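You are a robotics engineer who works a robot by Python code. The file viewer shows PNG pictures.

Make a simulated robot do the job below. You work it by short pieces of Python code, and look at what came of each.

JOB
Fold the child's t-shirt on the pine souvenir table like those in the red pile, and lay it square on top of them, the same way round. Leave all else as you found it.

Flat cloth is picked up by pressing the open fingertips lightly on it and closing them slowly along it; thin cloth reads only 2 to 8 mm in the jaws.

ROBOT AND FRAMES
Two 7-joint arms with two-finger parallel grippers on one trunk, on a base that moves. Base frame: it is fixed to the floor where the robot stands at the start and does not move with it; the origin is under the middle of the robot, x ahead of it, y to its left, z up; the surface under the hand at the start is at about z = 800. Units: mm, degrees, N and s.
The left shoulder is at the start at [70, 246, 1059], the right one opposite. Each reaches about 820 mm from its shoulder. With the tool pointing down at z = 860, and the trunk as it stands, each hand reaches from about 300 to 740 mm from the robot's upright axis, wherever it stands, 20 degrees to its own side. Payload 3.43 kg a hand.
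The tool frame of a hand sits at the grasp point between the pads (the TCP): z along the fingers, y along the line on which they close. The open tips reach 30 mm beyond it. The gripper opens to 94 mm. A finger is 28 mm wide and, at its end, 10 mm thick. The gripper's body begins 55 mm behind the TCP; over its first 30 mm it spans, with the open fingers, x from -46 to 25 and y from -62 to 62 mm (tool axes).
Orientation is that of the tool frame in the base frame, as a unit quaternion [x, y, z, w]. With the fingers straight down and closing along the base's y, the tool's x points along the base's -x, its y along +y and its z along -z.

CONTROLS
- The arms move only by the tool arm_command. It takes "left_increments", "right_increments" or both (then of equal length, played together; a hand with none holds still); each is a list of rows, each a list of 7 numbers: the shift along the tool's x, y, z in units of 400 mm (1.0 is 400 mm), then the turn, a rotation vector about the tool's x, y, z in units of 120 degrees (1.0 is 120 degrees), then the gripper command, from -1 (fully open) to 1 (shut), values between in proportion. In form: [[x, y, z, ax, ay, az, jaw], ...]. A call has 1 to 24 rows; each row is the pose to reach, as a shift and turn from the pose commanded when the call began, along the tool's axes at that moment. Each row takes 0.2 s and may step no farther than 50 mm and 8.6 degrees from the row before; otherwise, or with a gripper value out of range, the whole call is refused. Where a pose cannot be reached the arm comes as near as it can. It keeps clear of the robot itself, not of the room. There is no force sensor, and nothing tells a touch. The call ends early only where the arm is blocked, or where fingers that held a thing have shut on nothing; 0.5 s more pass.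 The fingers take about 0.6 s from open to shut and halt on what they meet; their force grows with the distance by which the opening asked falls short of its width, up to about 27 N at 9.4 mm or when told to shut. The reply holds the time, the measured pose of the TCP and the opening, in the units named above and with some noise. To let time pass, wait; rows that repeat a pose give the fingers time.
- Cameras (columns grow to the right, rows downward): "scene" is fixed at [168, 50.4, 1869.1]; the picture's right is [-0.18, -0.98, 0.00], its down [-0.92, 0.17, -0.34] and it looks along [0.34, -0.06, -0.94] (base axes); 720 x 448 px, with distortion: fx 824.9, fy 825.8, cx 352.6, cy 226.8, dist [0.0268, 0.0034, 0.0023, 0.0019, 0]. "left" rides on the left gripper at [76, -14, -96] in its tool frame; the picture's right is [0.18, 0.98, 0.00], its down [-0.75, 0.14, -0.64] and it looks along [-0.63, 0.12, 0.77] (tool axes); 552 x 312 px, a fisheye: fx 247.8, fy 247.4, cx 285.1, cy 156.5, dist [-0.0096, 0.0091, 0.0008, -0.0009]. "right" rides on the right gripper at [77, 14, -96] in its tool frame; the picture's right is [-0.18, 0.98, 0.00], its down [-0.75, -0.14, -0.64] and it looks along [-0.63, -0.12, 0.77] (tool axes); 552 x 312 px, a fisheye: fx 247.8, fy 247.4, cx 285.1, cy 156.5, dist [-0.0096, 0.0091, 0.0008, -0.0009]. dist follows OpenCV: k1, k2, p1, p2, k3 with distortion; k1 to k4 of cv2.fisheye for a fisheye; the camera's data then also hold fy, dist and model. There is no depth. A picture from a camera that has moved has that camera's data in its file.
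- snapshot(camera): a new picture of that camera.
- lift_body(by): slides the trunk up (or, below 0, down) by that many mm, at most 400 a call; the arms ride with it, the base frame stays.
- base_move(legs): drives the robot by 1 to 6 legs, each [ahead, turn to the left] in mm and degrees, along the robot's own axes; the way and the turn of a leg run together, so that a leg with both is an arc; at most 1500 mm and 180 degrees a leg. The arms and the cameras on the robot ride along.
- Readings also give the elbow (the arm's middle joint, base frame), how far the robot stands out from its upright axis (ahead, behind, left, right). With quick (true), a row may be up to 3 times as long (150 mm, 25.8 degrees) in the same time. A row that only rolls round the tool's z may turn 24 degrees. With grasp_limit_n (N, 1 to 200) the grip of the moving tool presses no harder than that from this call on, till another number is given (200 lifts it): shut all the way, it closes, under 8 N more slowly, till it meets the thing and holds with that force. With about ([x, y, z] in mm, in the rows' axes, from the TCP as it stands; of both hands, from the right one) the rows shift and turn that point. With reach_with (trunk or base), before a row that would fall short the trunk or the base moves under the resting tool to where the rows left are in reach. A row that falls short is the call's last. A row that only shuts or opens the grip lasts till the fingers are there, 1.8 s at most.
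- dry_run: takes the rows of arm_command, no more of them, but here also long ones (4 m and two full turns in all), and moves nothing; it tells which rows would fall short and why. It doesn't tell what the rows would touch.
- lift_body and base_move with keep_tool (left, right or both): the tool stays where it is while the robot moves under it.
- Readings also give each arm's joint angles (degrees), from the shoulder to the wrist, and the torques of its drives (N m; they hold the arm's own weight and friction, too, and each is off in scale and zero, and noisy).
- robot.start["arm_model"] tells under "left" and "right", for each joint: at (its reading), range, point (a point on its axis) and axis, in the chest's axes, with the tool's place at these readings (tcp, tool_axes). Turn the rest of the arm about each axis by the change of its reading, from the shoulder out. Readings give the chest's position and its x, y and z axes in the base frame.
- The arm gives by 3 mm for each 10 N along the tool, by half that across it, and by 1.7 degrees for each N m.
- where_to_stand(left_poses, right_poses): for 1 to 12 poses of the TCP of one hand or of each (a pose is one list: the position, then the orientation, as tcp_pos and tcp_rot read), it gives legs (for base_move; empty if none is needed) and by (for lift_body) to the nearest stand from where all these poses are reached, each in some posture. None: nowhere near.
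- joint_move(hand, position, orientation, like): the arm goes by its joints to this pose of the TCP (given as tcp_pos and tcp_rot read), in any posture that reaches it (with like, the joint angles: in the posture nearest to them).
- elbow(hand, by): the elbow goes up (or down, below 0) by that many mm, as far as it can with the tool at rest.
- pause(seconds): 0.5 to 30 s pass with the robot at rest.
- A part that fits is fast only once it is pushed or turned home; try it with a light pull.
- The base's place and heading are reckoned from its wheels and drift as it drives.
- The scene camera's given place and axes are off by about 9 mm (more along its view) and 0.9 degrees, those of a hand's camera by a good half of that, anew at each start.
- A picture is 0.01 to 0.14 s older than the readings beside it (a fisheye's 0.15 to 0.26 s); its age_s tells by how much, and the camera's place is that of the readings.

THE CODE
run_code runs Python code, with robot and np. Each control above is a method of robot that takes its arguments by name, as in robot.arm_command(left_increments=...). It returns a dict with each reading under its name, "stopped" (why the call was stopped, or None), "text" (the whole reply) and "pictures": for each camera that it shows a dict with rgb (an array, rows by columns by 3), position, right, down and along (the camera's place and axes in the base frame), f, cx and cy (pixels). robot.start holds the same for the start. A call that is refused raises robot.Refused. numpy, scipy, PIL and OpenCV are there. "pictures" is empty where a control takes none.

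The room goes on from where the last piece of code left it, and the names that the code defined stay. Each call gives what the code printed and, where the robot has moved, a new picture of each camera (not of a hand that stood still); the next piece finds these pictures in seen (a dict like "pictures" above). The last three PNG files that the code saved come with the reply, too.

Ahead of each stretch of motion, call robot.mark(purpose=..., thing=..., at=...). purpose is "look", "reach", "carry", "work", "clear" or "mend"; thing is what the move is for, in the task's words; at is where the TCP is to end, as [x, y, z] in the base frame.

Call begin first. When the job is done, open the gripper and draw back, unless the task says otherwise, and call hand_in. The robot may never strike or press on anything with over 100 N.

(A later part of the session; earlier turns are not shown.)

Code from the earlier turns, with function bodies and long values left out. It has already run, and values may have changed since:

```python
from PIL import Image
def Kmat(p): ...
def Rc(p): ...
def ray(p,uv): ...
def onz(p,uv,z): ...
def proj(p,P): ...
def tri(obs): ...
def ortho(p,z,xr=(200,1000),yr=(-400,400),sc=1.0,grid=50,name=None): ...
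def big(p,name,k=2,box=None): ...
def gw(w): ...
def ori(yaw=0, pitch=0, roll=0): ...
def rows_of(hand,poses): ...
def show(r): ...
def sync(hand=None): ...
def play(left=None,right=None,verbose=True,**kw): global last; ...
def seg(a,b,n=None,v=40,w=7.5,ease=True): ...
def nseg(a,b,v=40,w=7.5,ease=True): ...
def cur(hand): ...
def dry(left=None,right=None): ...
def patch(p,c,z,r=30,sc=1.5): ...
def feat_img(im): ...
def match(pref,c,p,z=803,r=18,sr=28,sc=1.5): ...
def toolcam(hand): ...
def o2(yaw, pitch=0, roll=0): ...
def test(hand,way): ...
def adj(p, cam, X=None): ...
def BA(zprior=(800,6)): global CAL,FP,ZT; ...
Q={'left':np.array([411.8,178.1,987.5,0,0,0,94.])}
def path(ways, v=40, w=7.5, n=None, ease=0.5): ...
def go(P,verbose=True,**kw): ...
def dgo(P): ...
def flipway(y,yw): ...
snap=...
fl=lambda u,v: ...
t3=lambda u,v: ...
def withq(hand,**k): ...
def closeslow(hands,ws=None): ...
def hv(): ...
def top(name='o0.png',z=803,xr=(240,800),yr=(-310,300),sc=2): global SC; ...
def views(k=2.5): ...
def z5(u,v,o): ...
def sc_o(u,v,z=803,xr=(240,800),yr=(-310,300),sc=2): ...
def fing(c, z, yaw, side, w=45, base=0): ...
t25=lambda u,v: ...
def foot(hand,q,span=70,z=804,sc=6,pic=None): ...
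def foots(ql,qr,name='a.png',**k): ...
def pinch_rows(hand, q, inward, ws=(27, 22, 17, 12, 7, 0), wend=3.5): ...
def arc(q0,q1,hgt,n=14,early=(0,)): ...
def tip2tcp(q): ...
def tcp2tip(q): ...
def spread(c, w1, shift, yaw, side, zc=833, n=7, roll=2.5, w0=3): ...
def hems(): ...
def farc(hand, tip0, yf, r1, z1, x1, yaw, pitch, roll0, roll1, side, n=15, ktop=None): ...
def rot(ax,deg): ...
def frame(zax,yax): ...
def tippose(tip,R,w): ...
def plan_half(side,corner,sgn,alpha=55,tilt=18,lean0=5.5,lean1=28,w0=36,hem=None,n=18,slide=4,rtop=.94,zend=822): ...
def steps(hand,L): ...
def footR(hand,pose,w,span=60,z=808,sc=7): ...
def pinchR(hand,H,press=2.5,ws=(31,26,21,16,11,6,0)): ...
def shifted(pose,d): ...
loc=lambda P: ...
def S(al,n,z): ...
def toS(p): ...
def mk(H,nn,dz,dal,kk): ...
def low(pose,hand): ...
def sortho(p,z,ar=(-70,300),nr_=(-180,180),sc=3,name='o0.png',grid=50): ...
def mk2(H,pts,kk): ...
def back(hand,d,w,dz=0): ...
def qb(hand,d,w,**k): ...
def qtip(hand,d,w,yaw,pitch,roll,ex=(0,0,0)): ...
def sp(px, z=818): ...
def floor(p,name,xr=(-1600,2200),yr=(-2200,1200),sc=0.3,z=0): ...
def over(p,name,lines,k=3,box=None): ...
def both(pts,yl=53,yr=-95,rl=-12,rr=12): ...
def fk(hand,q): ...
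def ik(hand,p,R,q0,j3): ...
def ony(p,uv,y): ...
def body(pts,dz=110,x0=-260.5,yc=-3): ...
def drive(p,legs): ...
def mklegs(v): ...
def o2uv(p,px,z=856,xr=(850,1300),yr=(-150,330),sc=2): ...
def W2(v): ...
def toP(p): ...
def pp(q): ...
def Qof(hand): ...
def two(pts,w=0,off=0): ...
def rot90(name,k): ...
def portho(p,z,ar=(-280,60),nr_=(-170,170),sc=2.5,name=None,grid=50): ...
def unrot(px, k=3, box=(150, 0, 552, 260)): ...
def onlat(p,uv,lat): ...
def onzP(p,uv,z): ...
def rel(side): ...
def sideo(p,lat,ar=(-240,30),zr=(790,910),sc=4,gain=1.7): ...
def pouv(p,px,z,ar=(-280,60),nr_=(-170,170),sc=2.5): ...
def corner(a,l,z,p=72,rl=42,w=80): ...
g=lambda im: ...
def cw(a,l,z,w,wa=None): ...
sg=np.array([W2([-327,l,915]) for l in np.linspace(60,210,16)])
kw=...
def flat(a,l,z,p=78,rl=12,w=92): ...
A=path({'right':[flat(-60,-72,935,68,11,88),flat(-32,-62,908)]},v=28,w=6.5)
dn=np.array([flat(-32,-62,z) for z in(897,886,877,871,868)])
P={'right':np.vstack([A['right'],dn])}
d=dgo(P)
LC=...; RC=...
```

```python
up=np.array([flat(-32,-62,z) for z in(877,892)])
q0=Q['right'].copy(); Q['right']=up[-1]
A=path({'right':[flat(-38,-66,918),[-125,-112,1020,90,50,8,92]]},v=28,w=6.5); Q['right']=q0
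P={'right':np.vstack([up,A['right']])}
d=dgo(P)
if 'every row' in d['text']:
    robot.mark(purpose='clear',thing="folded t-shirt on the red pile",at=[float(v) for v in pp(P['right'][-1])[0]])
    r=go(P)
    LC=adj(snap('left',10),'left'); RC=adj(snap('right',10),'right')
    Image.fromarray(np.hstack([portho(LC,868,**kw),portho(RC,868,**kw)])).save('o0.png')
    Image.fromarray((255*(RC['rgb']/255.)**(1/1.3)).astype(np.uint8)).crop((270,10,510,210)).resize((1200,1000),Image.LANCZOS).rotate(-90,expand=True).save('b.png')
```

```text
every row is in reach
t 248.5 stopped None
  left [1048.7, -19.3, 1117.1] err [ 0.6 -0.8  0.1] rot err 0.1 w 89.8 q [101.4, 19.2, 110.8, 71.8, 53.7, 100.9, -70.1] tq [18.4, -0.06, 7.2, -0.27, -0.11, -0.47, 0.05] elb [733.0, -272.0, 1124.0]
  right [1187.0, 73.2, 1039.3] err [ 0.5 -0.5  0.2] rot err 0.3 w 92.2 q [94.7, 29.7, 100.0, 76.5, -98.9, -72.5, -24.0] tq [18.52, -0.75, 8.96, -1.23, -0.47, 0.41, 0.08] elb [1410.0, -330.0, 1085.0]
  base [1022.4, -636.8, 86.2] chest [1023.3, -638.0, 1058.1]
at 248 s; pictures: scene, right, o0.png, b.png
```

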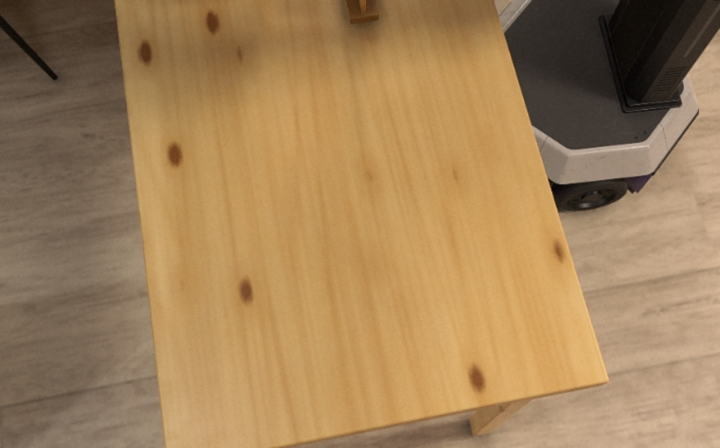

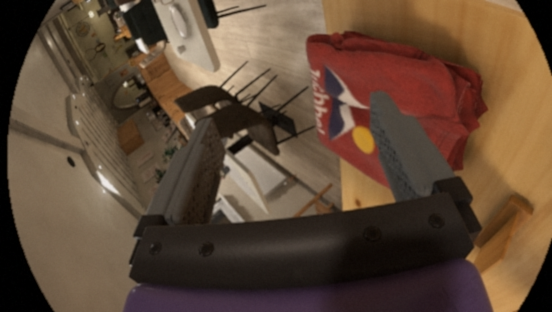

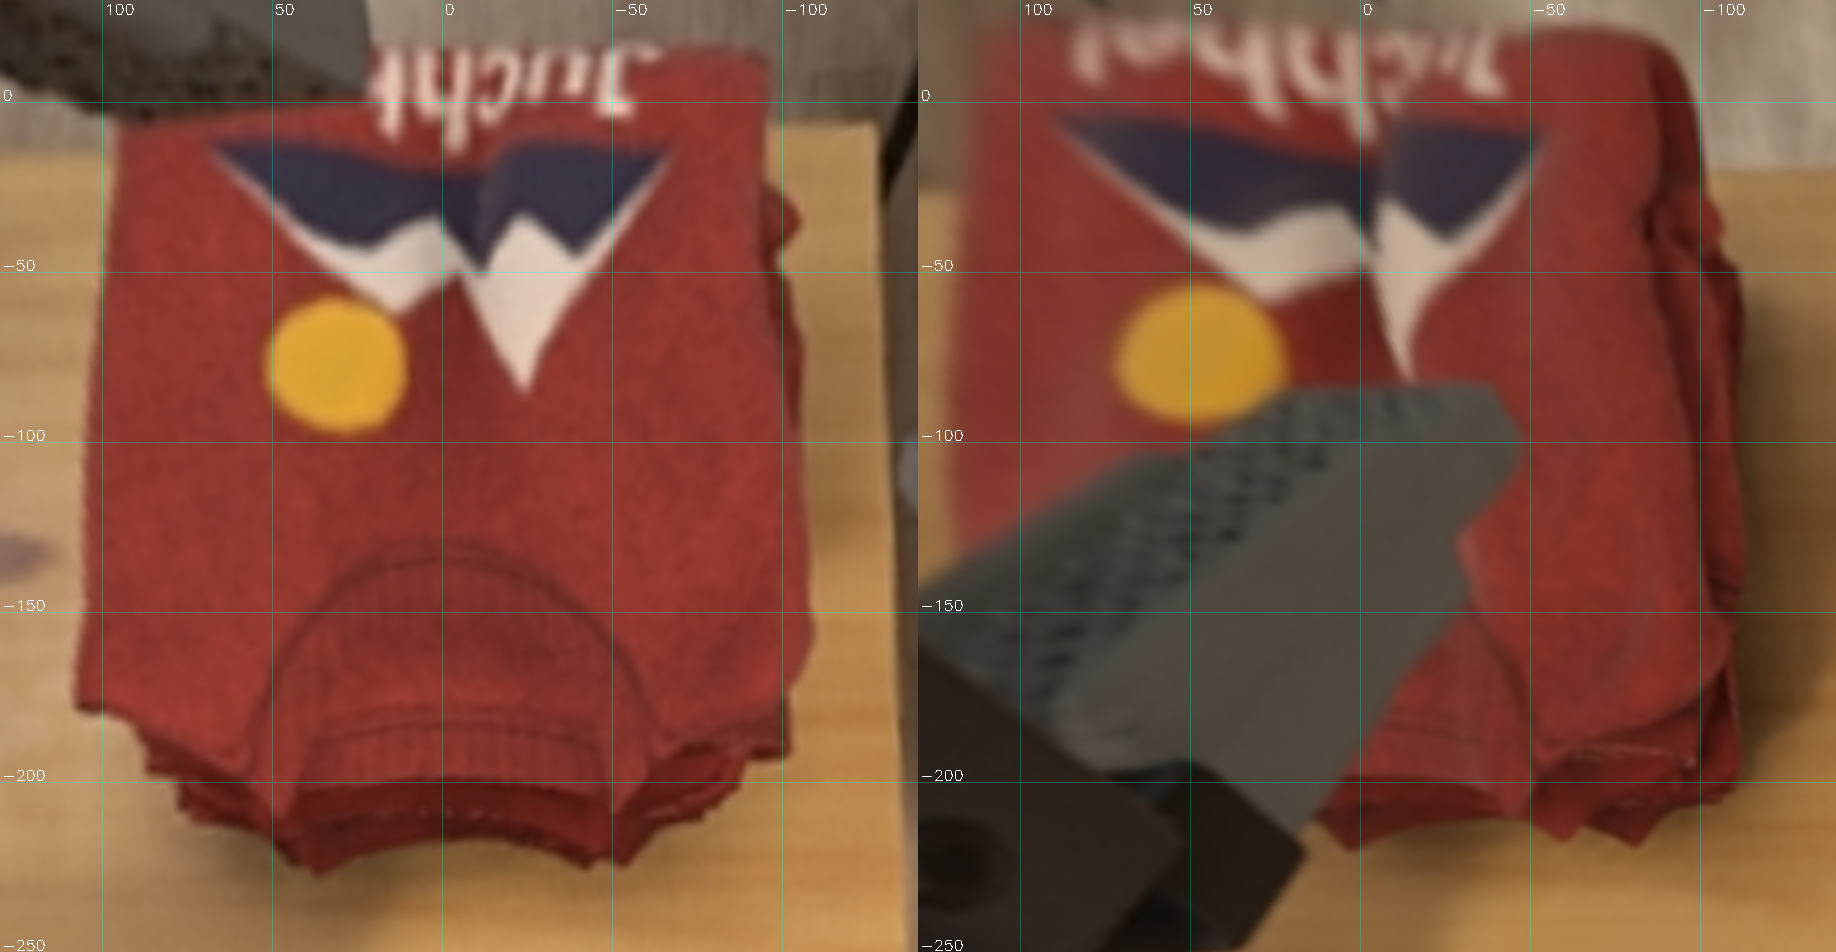

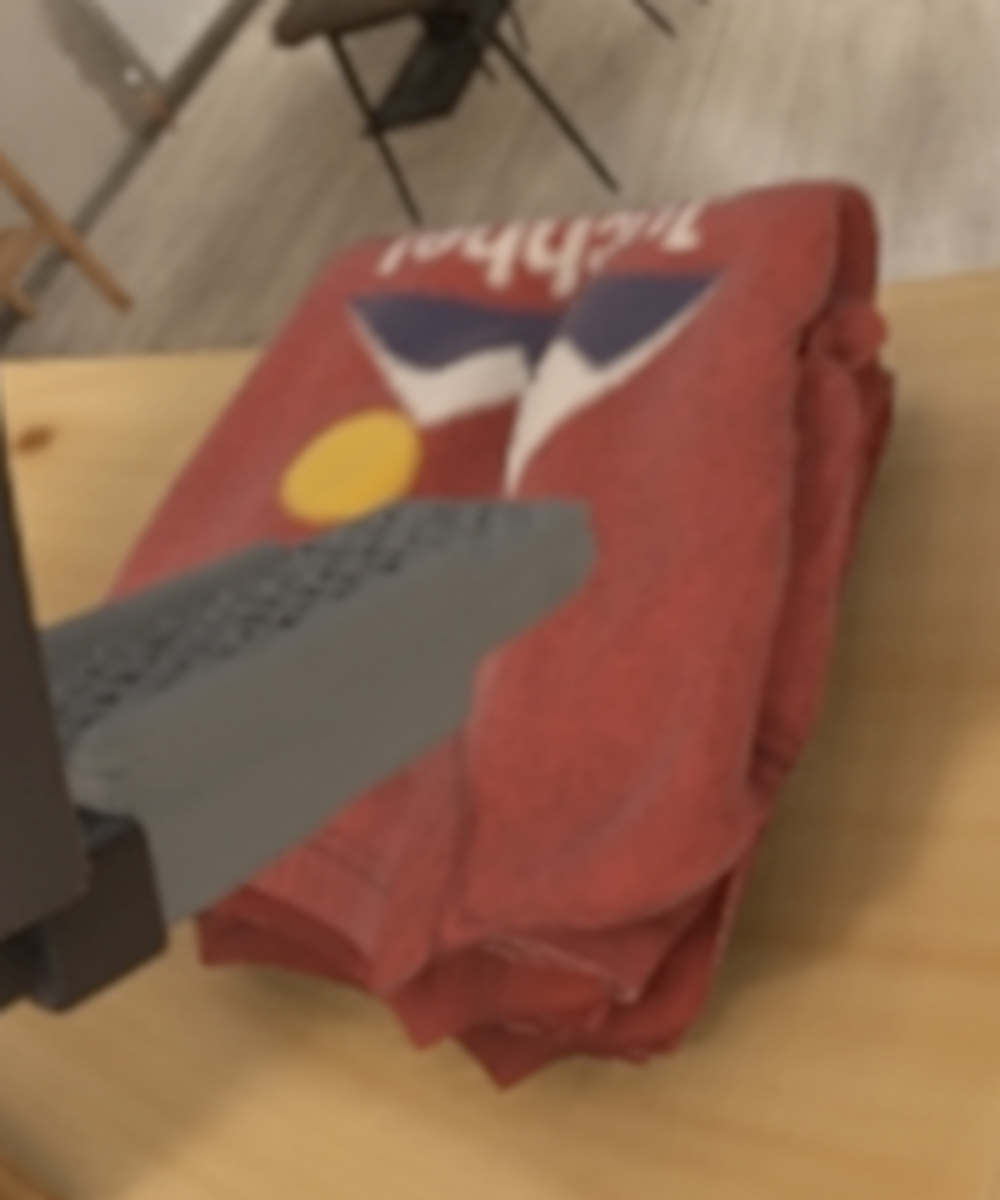

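```python
A=path({'left':[[-186,110,1000,90,38,-28,40],[-154,142,905,90,45,-33,4],[-146,130,873,90,45,-34,0]],'right':[[-124,-138,960,90,52,20,35],[-126,-146,900,90,55,30,2],[-124,-134,872,90,55,32,0]]},v=32,w=6.5)
q0={h:Q[h].copy() for h in Q}
for h in Q: Q[h]=A[h][-1]
B=path({'left':[[-145,112,872,90,45,-34,0],[-144,88,875,90,45,-34,0]],'right':[[-124,-116,871,90,55,32,0],[-123,-87,875,90,55,32,0]]},n=8)
for h in Q: Q[h]=q0[h]
P={h:np.vstack([A[h],B[h]]) for h in A}
mind=1e9
for q in P['left']:
    p,R,_=pp(q); pts=[[x,y,z] for x in(-30,25) for y in(-62,62) for z in(-55,-85)]+[[x,y,-130] for x in(-46,25) for y in(-50,50)]+[[50*np.cos(a),50*np.sin(a),z] for a in np.arange(0,6.3,.5) for z in(-160,-190,-230)]+[[77+20,-14,-96]]
    mind=min(mind,np.linalg.norm((p+R.apply(pts))[:,None]-sg[None],axis=2).min())
print('clear of sign',mind,len(P['left']))
d=dgo(P)
if 'every row' in d['text'] and mind>25:
    robot.mark(purpose='mend',thing="folded t-shirt: square its sides to the pile",at=[float(v) for v in pp(P['right'][-1])[0]])
    r=go(P)
    LC=adj(snap('left',6),'left'); RC=adj(snap('right',6),'right')
    for p_,n_ in((LC,'a.png'),(RC,'b.png')):
        Image.fromarray((255*(p_['rgb']/255.)**(1/1.3)).astype(np.uint8)).crop((150,0,500,240)).resize((1050,720),Image.LANCZOS).rotate(-90,expand=True).save(n_)
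    Image.fromarray(np.hstack([portho(LC,z,ar=(-230,20),nr_=(10,140),sc=4,grid=10) for z in(860,880)])).save('o0.png')
```

```text
clear of sign 48.65800293088594 19
every row is in reach
t 252.9 stopped None
  left [965.4, 65.7, 892.4] err [ 0.2 -1.1 -0.2] rot err 0.2 w 0.0 q [64.0, 34.7, 119.8, 80.0, 56.3, 53.2, -79.8] tq [18.59, 0.04, 8.03, 3.15, 0.07, -0.74, 0.13] elb [655.0, -308.0, 961.0]
  right [1174.4, 77.8, 889.8] err [ 1.1 -0.2  0.2] rot err 0.2 w 0.0 q [72.3, 34.9, 104.6, 74.5, -93.3, -34.0, -64.5] tq [18.47, -0.4, 9.12, 1.69, -0.16, 0.93, 0.09] elb [1432.0, -352.0, 989.0]
  base [1022.4, -636.8, 86.2] chest [1023.3, -638.0, 1058.8]
at 253 s; pictures: scene, right, left, a.png, b.png, o0.png
```

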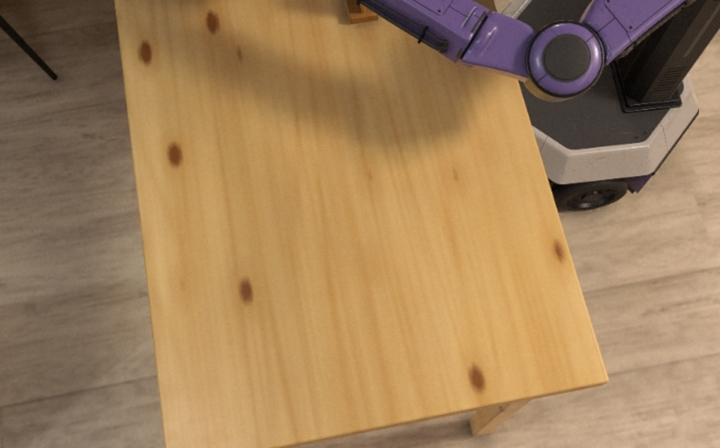

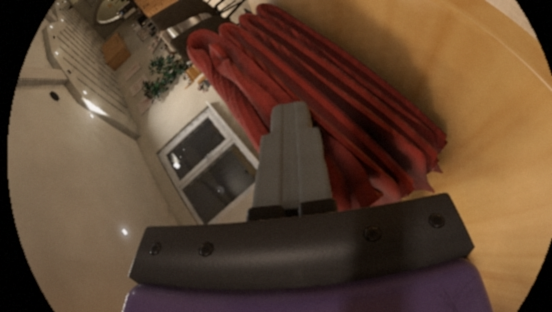

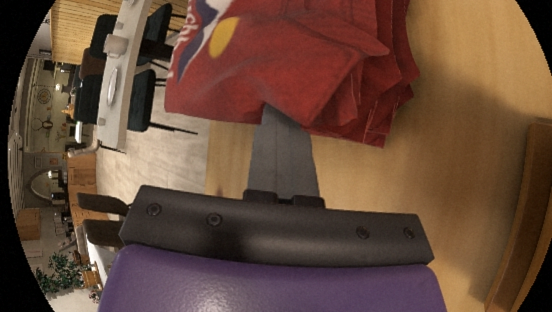

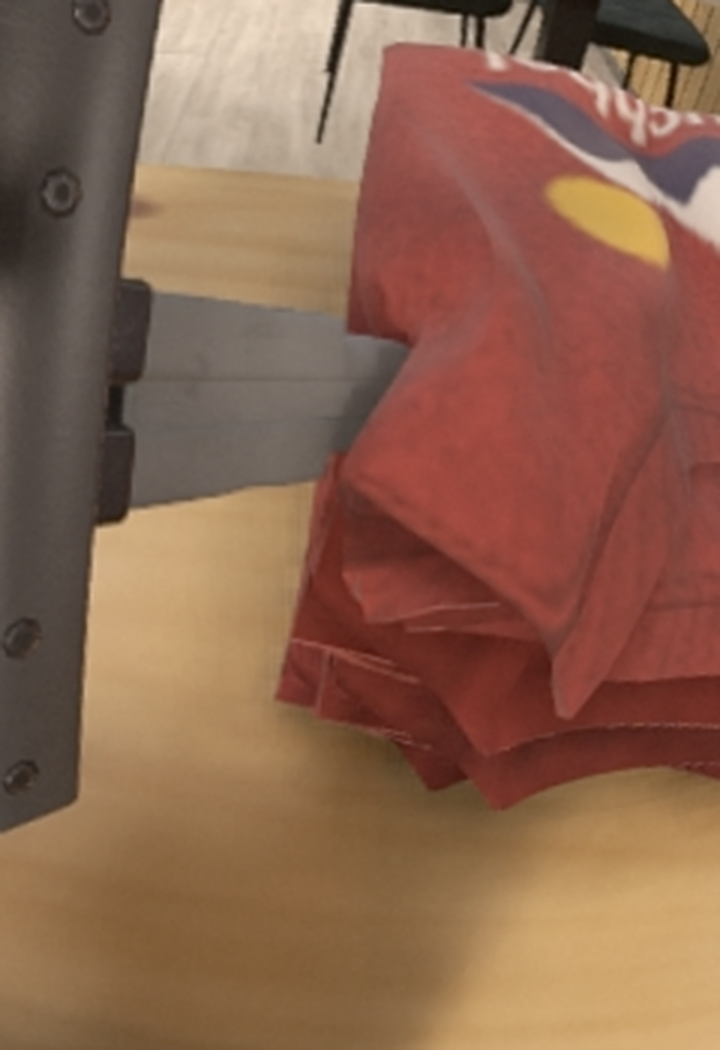

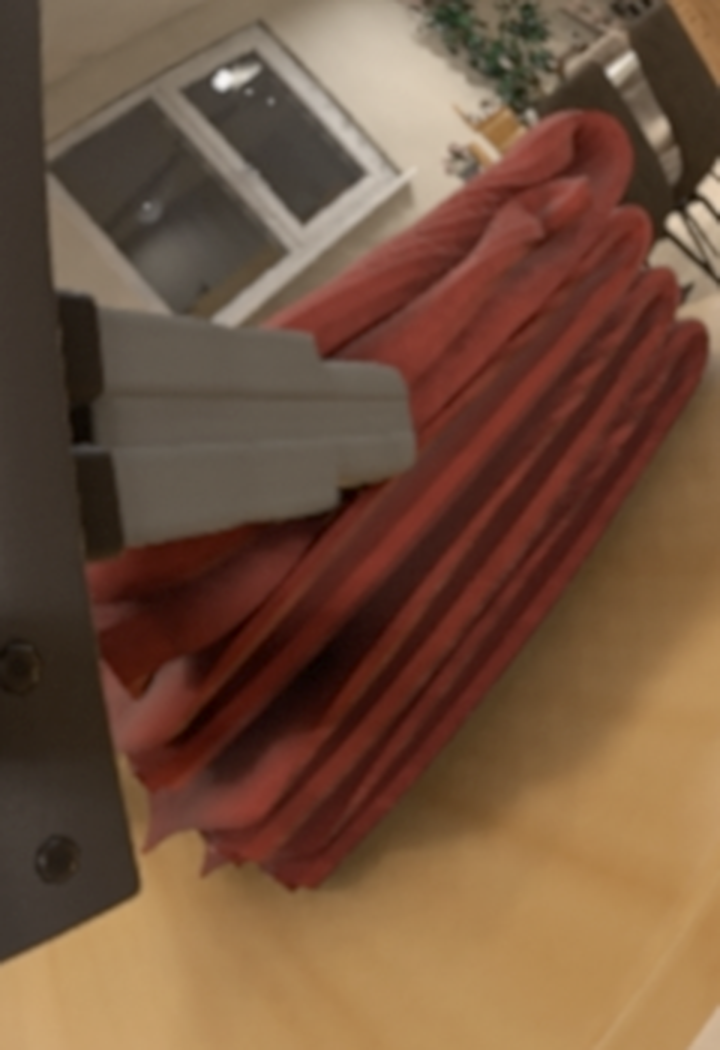

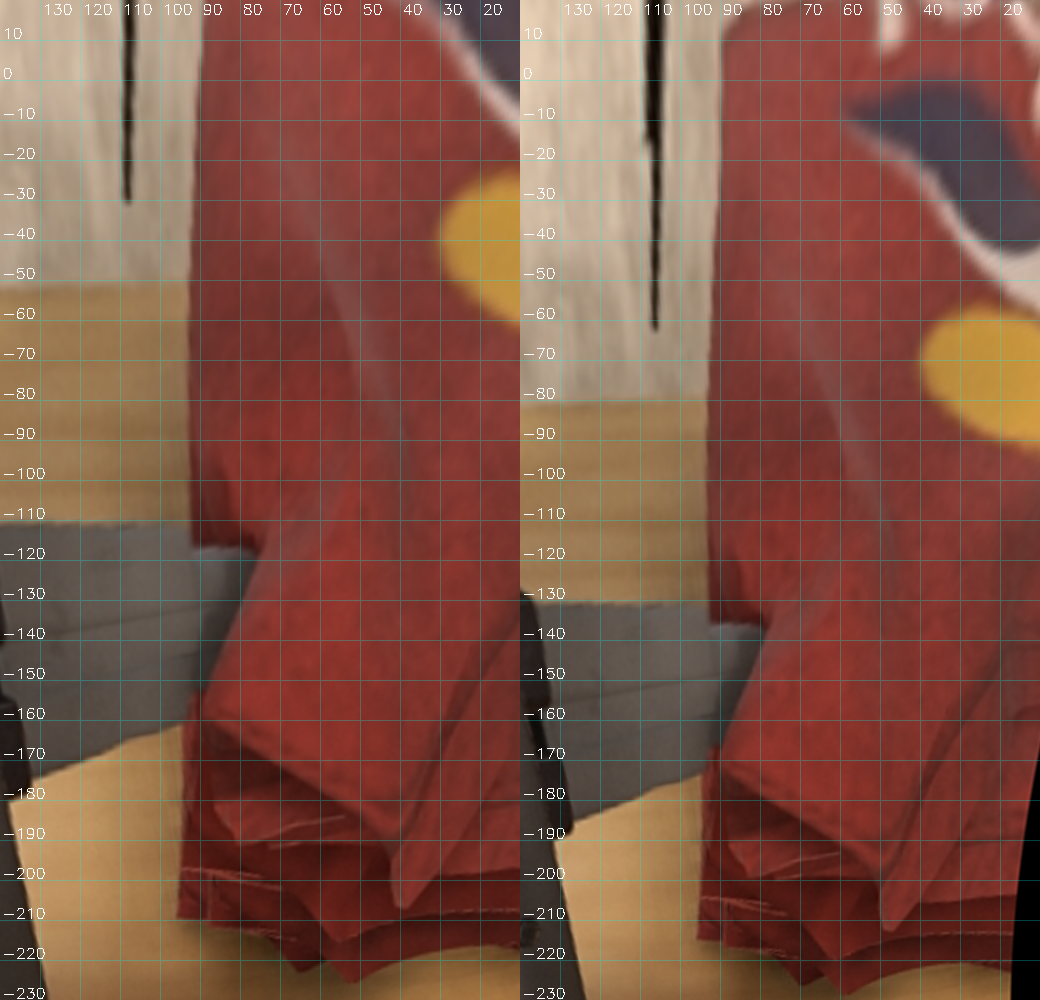

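```python
P=path({'right':[[-125,-108,875,90,55,32,0],[-127,-134,880,90,55,31,0],[-135,-138,955,90,51,20,45],[-150,-118,1035,90,46,8,92]],
        'left':[[-146,110,875,90,45,-34,0],[-149,134,882,90,45,-33,0],[-190,100,1005,90,37,-27,50],[-232,8,1092,90,26,-22,92]]},v=26,w=6)
d=dgo(P)
if 'every row' in d['text']:
    robot.mark(purpose='clear',thing="folded t-shirt on the red pile",at=[float(v) for v in pp(P['right'][-1])[0]])
    r=go(P)
    LC=adj(snap('left',10),'left'); RC=adj(snap('right',10),'right')
    Image.fromarray(np.hstack([portho(LC,868,**kw),portho(RC,868,**kw)])).save('o0.png')
    Image.fromarray((255*(RC['rgb']/255.)**(1/1.3)).astype(np.uint8)).crop((250,10,490,210)).resize((1200,1000),Image.LANCZOS).rotate(-90,expand=True).save('b.png')
```

```text
every row is in reach
t 256.4 stopped None
  left [1048.4, -19.0, 1117.4] err [ 0.3 -0.5  0.4] rot err 0.2 w 91.8 q [102.1, 19.2, 109.9, 71.3, 54.9, 100.6, -70.4] tq [18.37, 0.3, 7.42, 0.05, -0.1, -0.63, 0.08] elb [733.0, -273.0, 1127.0]
  right [1191.7, 49.5, 1055.9] err [-0.  -0.4  0.3] rot err 0.2 w 92.0 q [97.5, 31.8, 100.4, 79.4, -90.9, -79.4, -22.4] tq [18.01, -0.87, 8.98, -1.41, -0.53, 0.45, 0.06] elb [1419.0, -337.0, 1097.0]
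  base [1022.4, -636.8, 86.2] chest [1023.2, -637.9, 1057.8]
at 256 s; pictures: scene, right, left, o0.png, b.png
```

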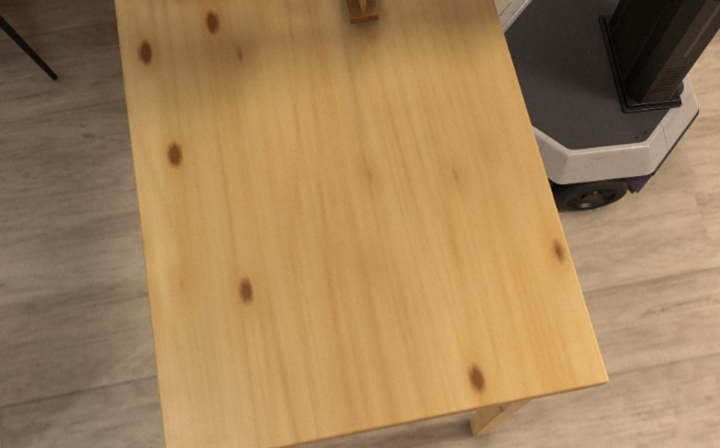

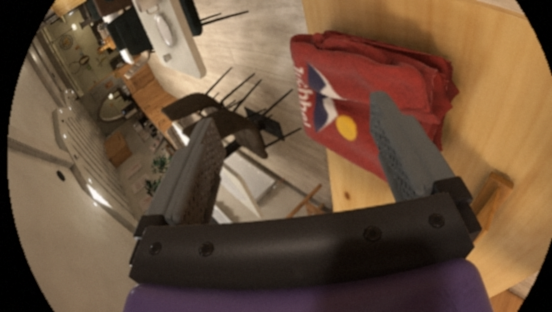

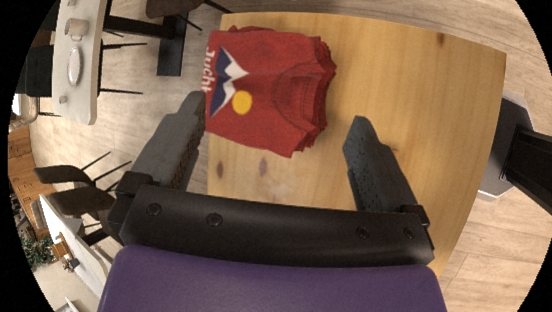

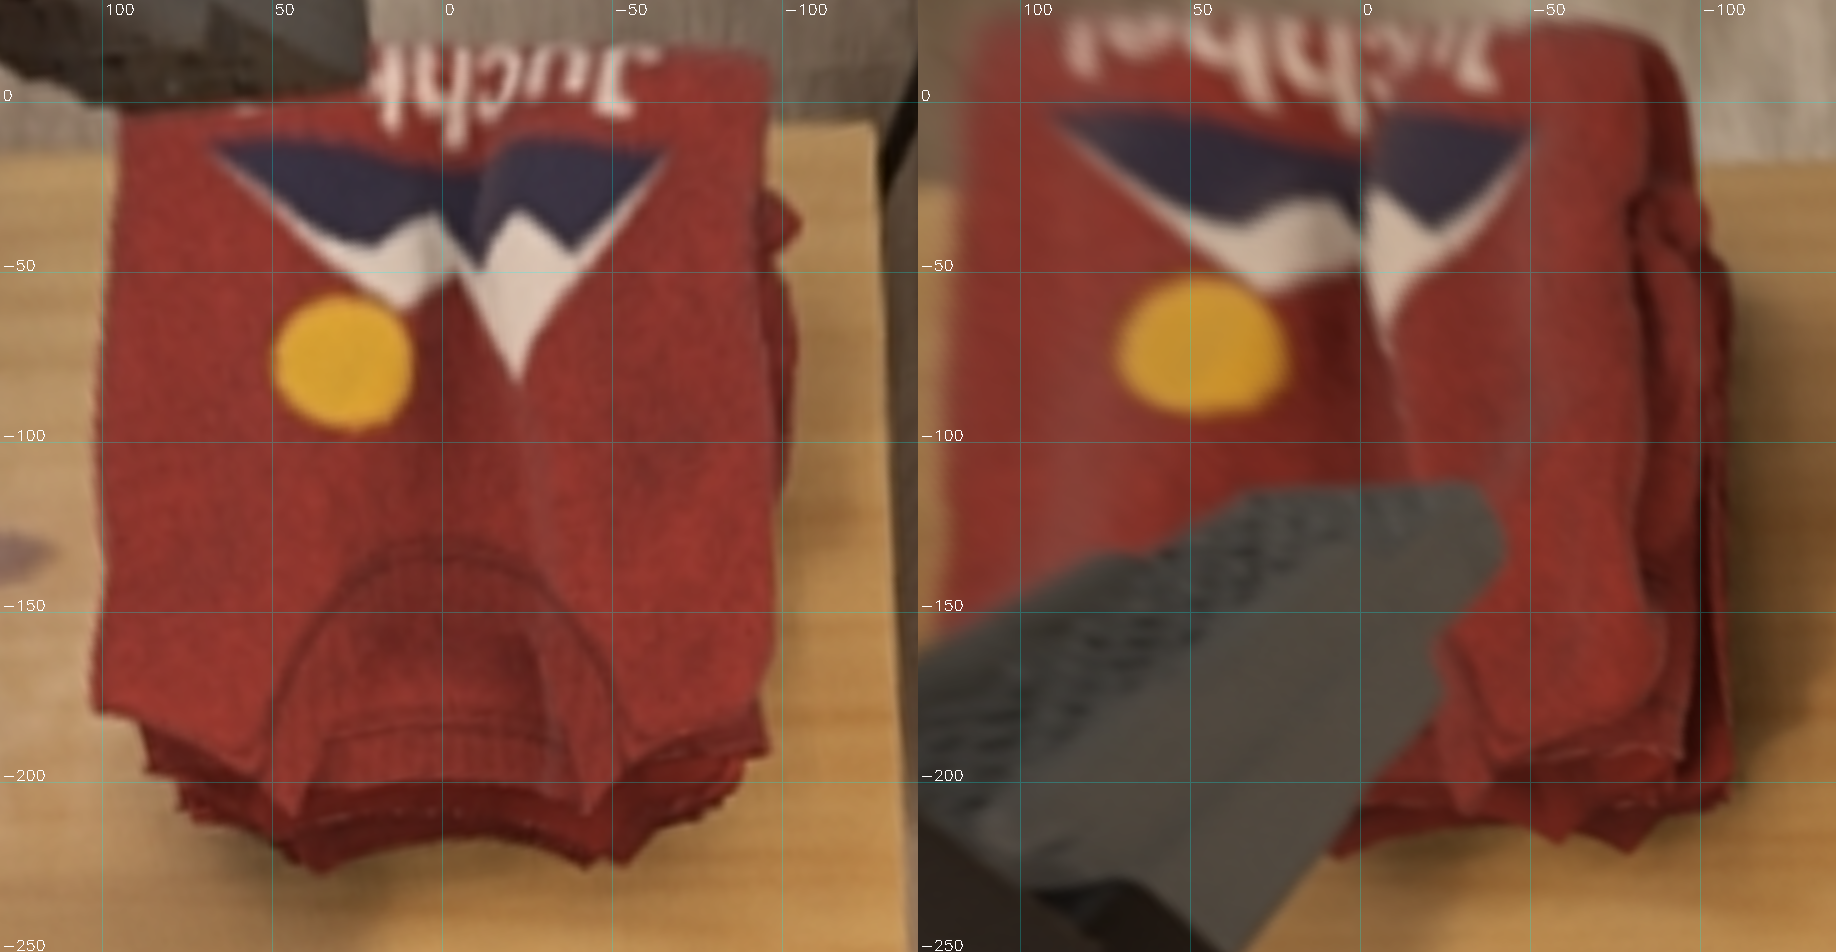

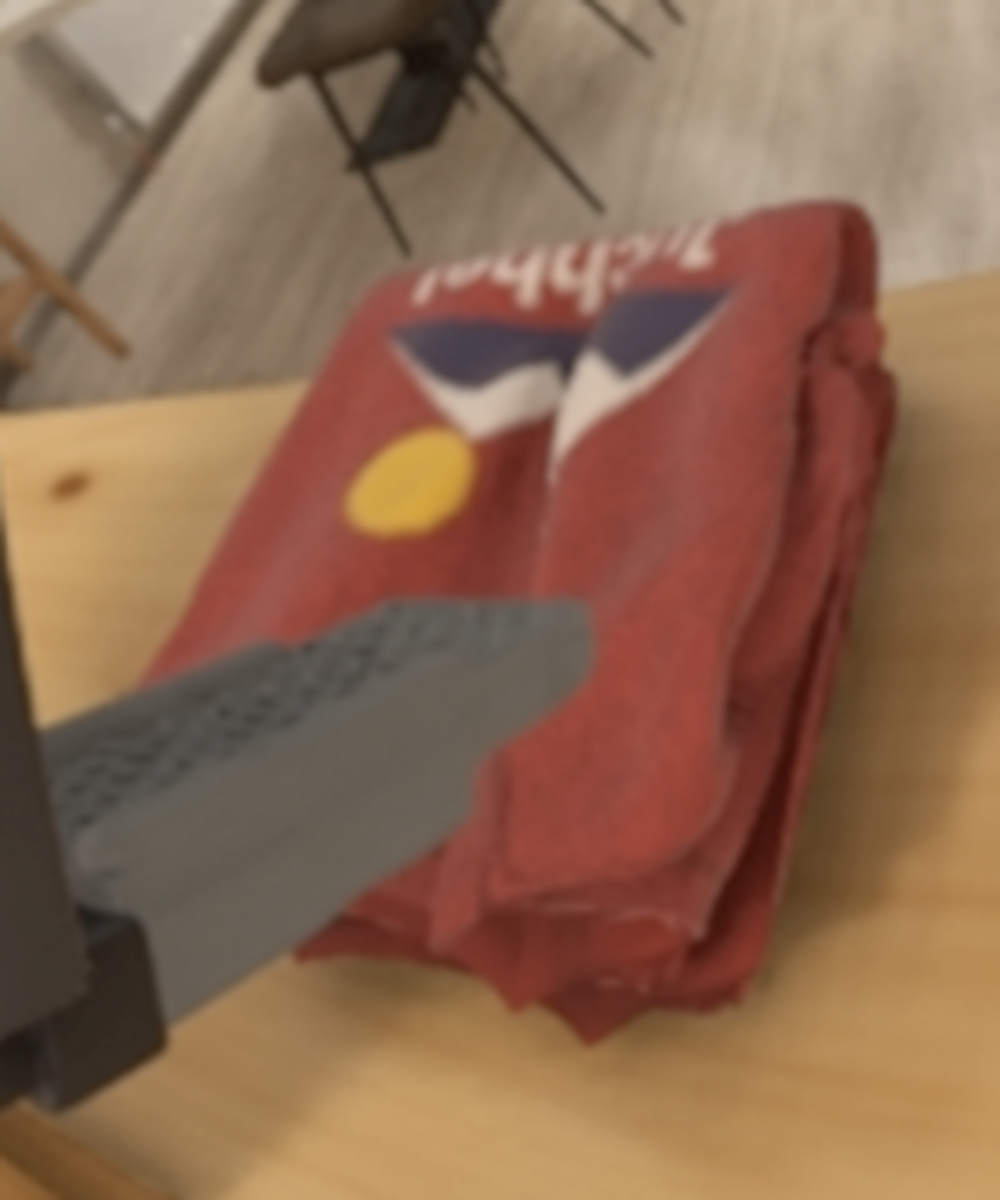

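```python
for nm,l_,r_ in[('mtnR',(670,148),(618,125)),('mtnL',(210,147),(130,115)),('sun',(343,363),(283,345)),('collarR',(587,815),(552,815)),('shoulderR',(772,640),(745,650)),('hemR',(767,752),(762,757)),('cuff',(800,225),(790,220)),('foldR',(765,50),(722,35))]:
    X,e=tri([(LC,pouv(LC,l_,868,**kw)),(RC,pouv(RC,r_,868,**kw))]); print(nm,toP(X).round(1),e)
P=path({'right':[[-300,-150,1110,90,30,8,94]],'left':[[-310,70,1115,90,24,-16,94]]},v=36,w=6)
d=dgo(P)
if 'every row' in d['text']:
    robot.mark(purpose='clear',thing="folded t-shirt on the red pile",at=[float(v) for v in pp(P['right'][-1])[0]])
    r=go(P)
SC=snap('scene'); LC=adj(snap('left',8),'left'); RC=adj(snap('right',8),'right')
a=robot.start['pictures']['scene']['rgb']; Image.fromarray(np.vstack([a[0:60,280:460],SC['rgb'][0:60,280:460]])).resize((900,600),Image.LANCZOS).save('s.png')
Image.fromarray(np.hstack([portho(LC,880),portho(RC,880)])).save('o0.png')
```

```text
mtnR [-26.6 -64.7 887. ] [0.9, 0.9]
mtnL [-27.7  63.1 889.9] [1.5, 1.5]
sun [-85.7  26.8 886. ] [1.2, 1.2]
collarR [-211.8  -41.7  880.3] [0.5, 0.5]
shoulderR [-163.5  -94.6  879. ] [1.3, 1.3]
hemR [-192.4  -95.1  870.3] [0.7, 0.7]
cuff [ -38.8 -104.4  872.3] [0.3, 0.3]
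foldR [  1.6 -91.4 884.7] [0.0, 0.0]
every row is in reach
t 258.2 stopped None
  left [987.1, -94.5, 1141.7] err [ 0.4 -0.4  0.4] rot err 0.2 w 91.8 q [106.9, 32.1, 110.0, 90.6, 54.3, 113.8, -67.6] tq [16.3, -0.29, 7.31, -1.7, -0.16, -0.35, -0.03] elb [670.0, -297.0, 1144.0]
  right [1219.5, -94.8, 1136.2] err [ 0.3 -0.3  0.5] rot err 0.3 w 92.0 q [111.9, 44.1, 102.3, 95.9, -54.2, -109.5, -5.2] tq [14.48, -2.03, 8.3, -3.58, -0.37, 0.19, 0.13] elb [1469.0, -389.0, 1149.0]
  base [1022.4, -636.8, 86.2] chest [1023.3, -638.0, 1058.1]
at 258 s; pictures: scene, right, left, s.png, o0.png
```

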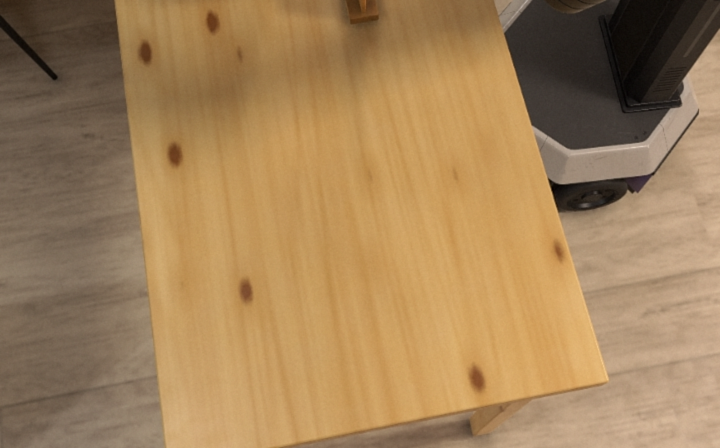

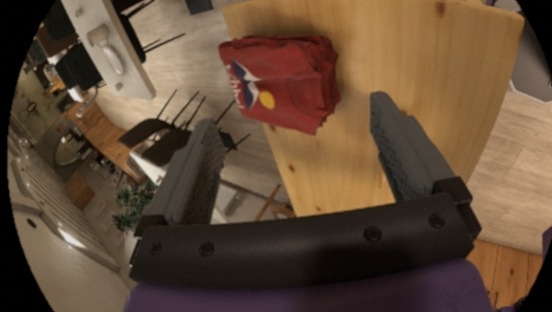

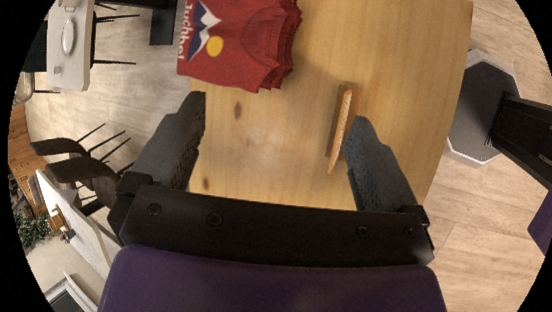

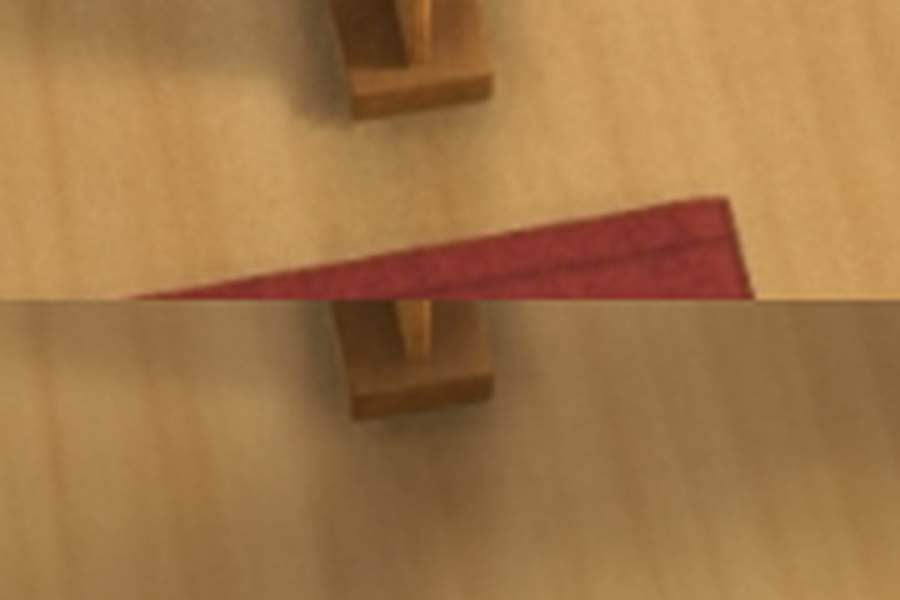

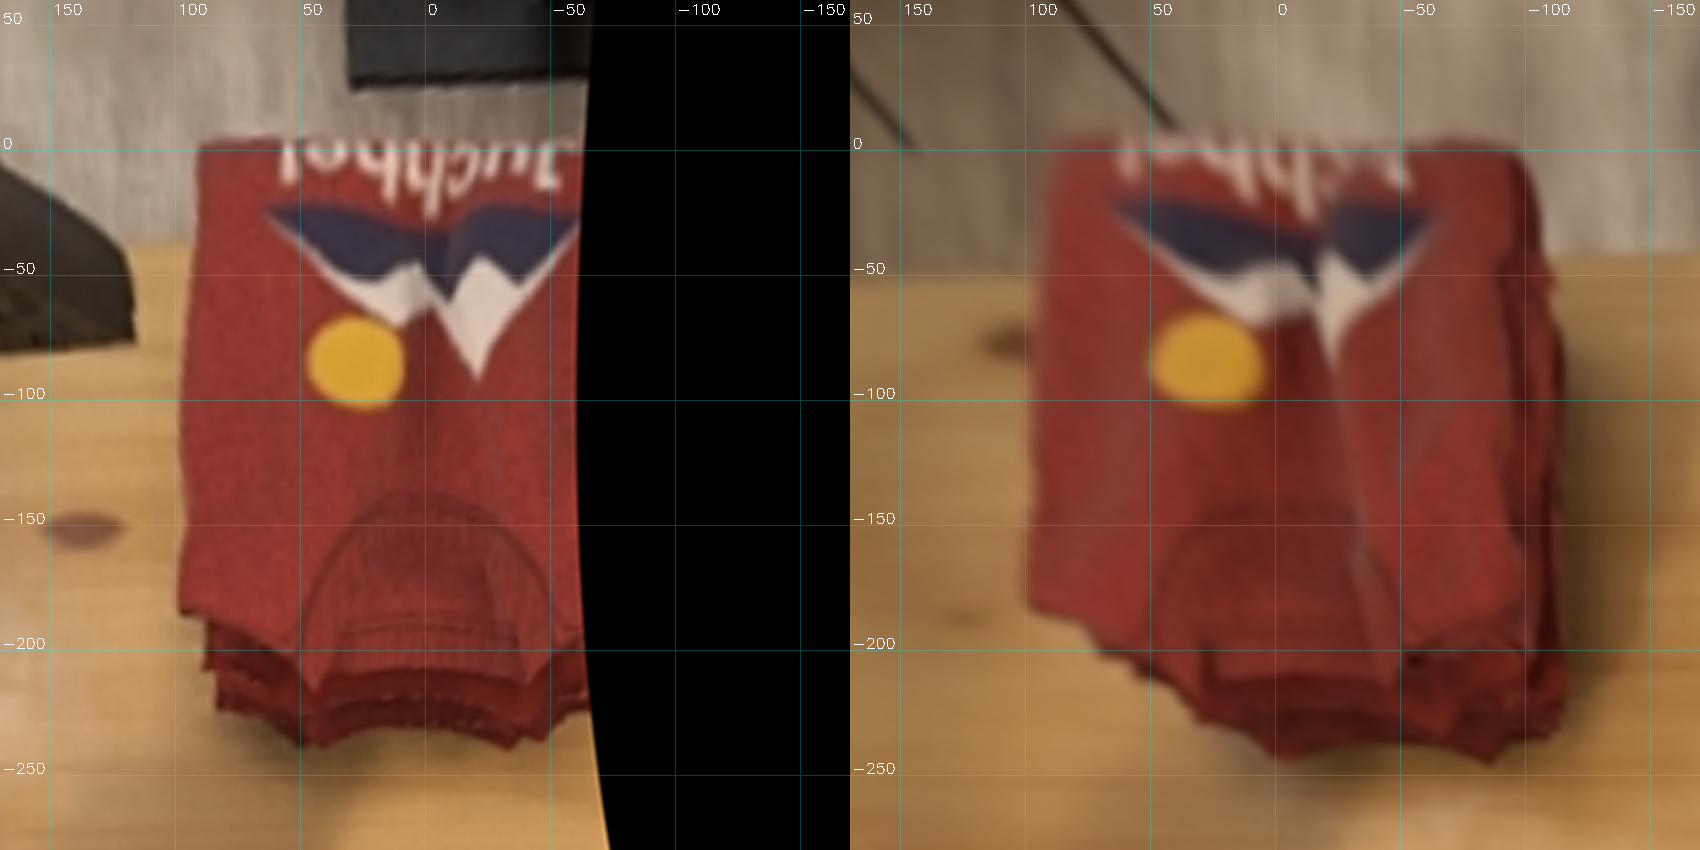

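Request:
hand_in()

```text
Handed in.
```

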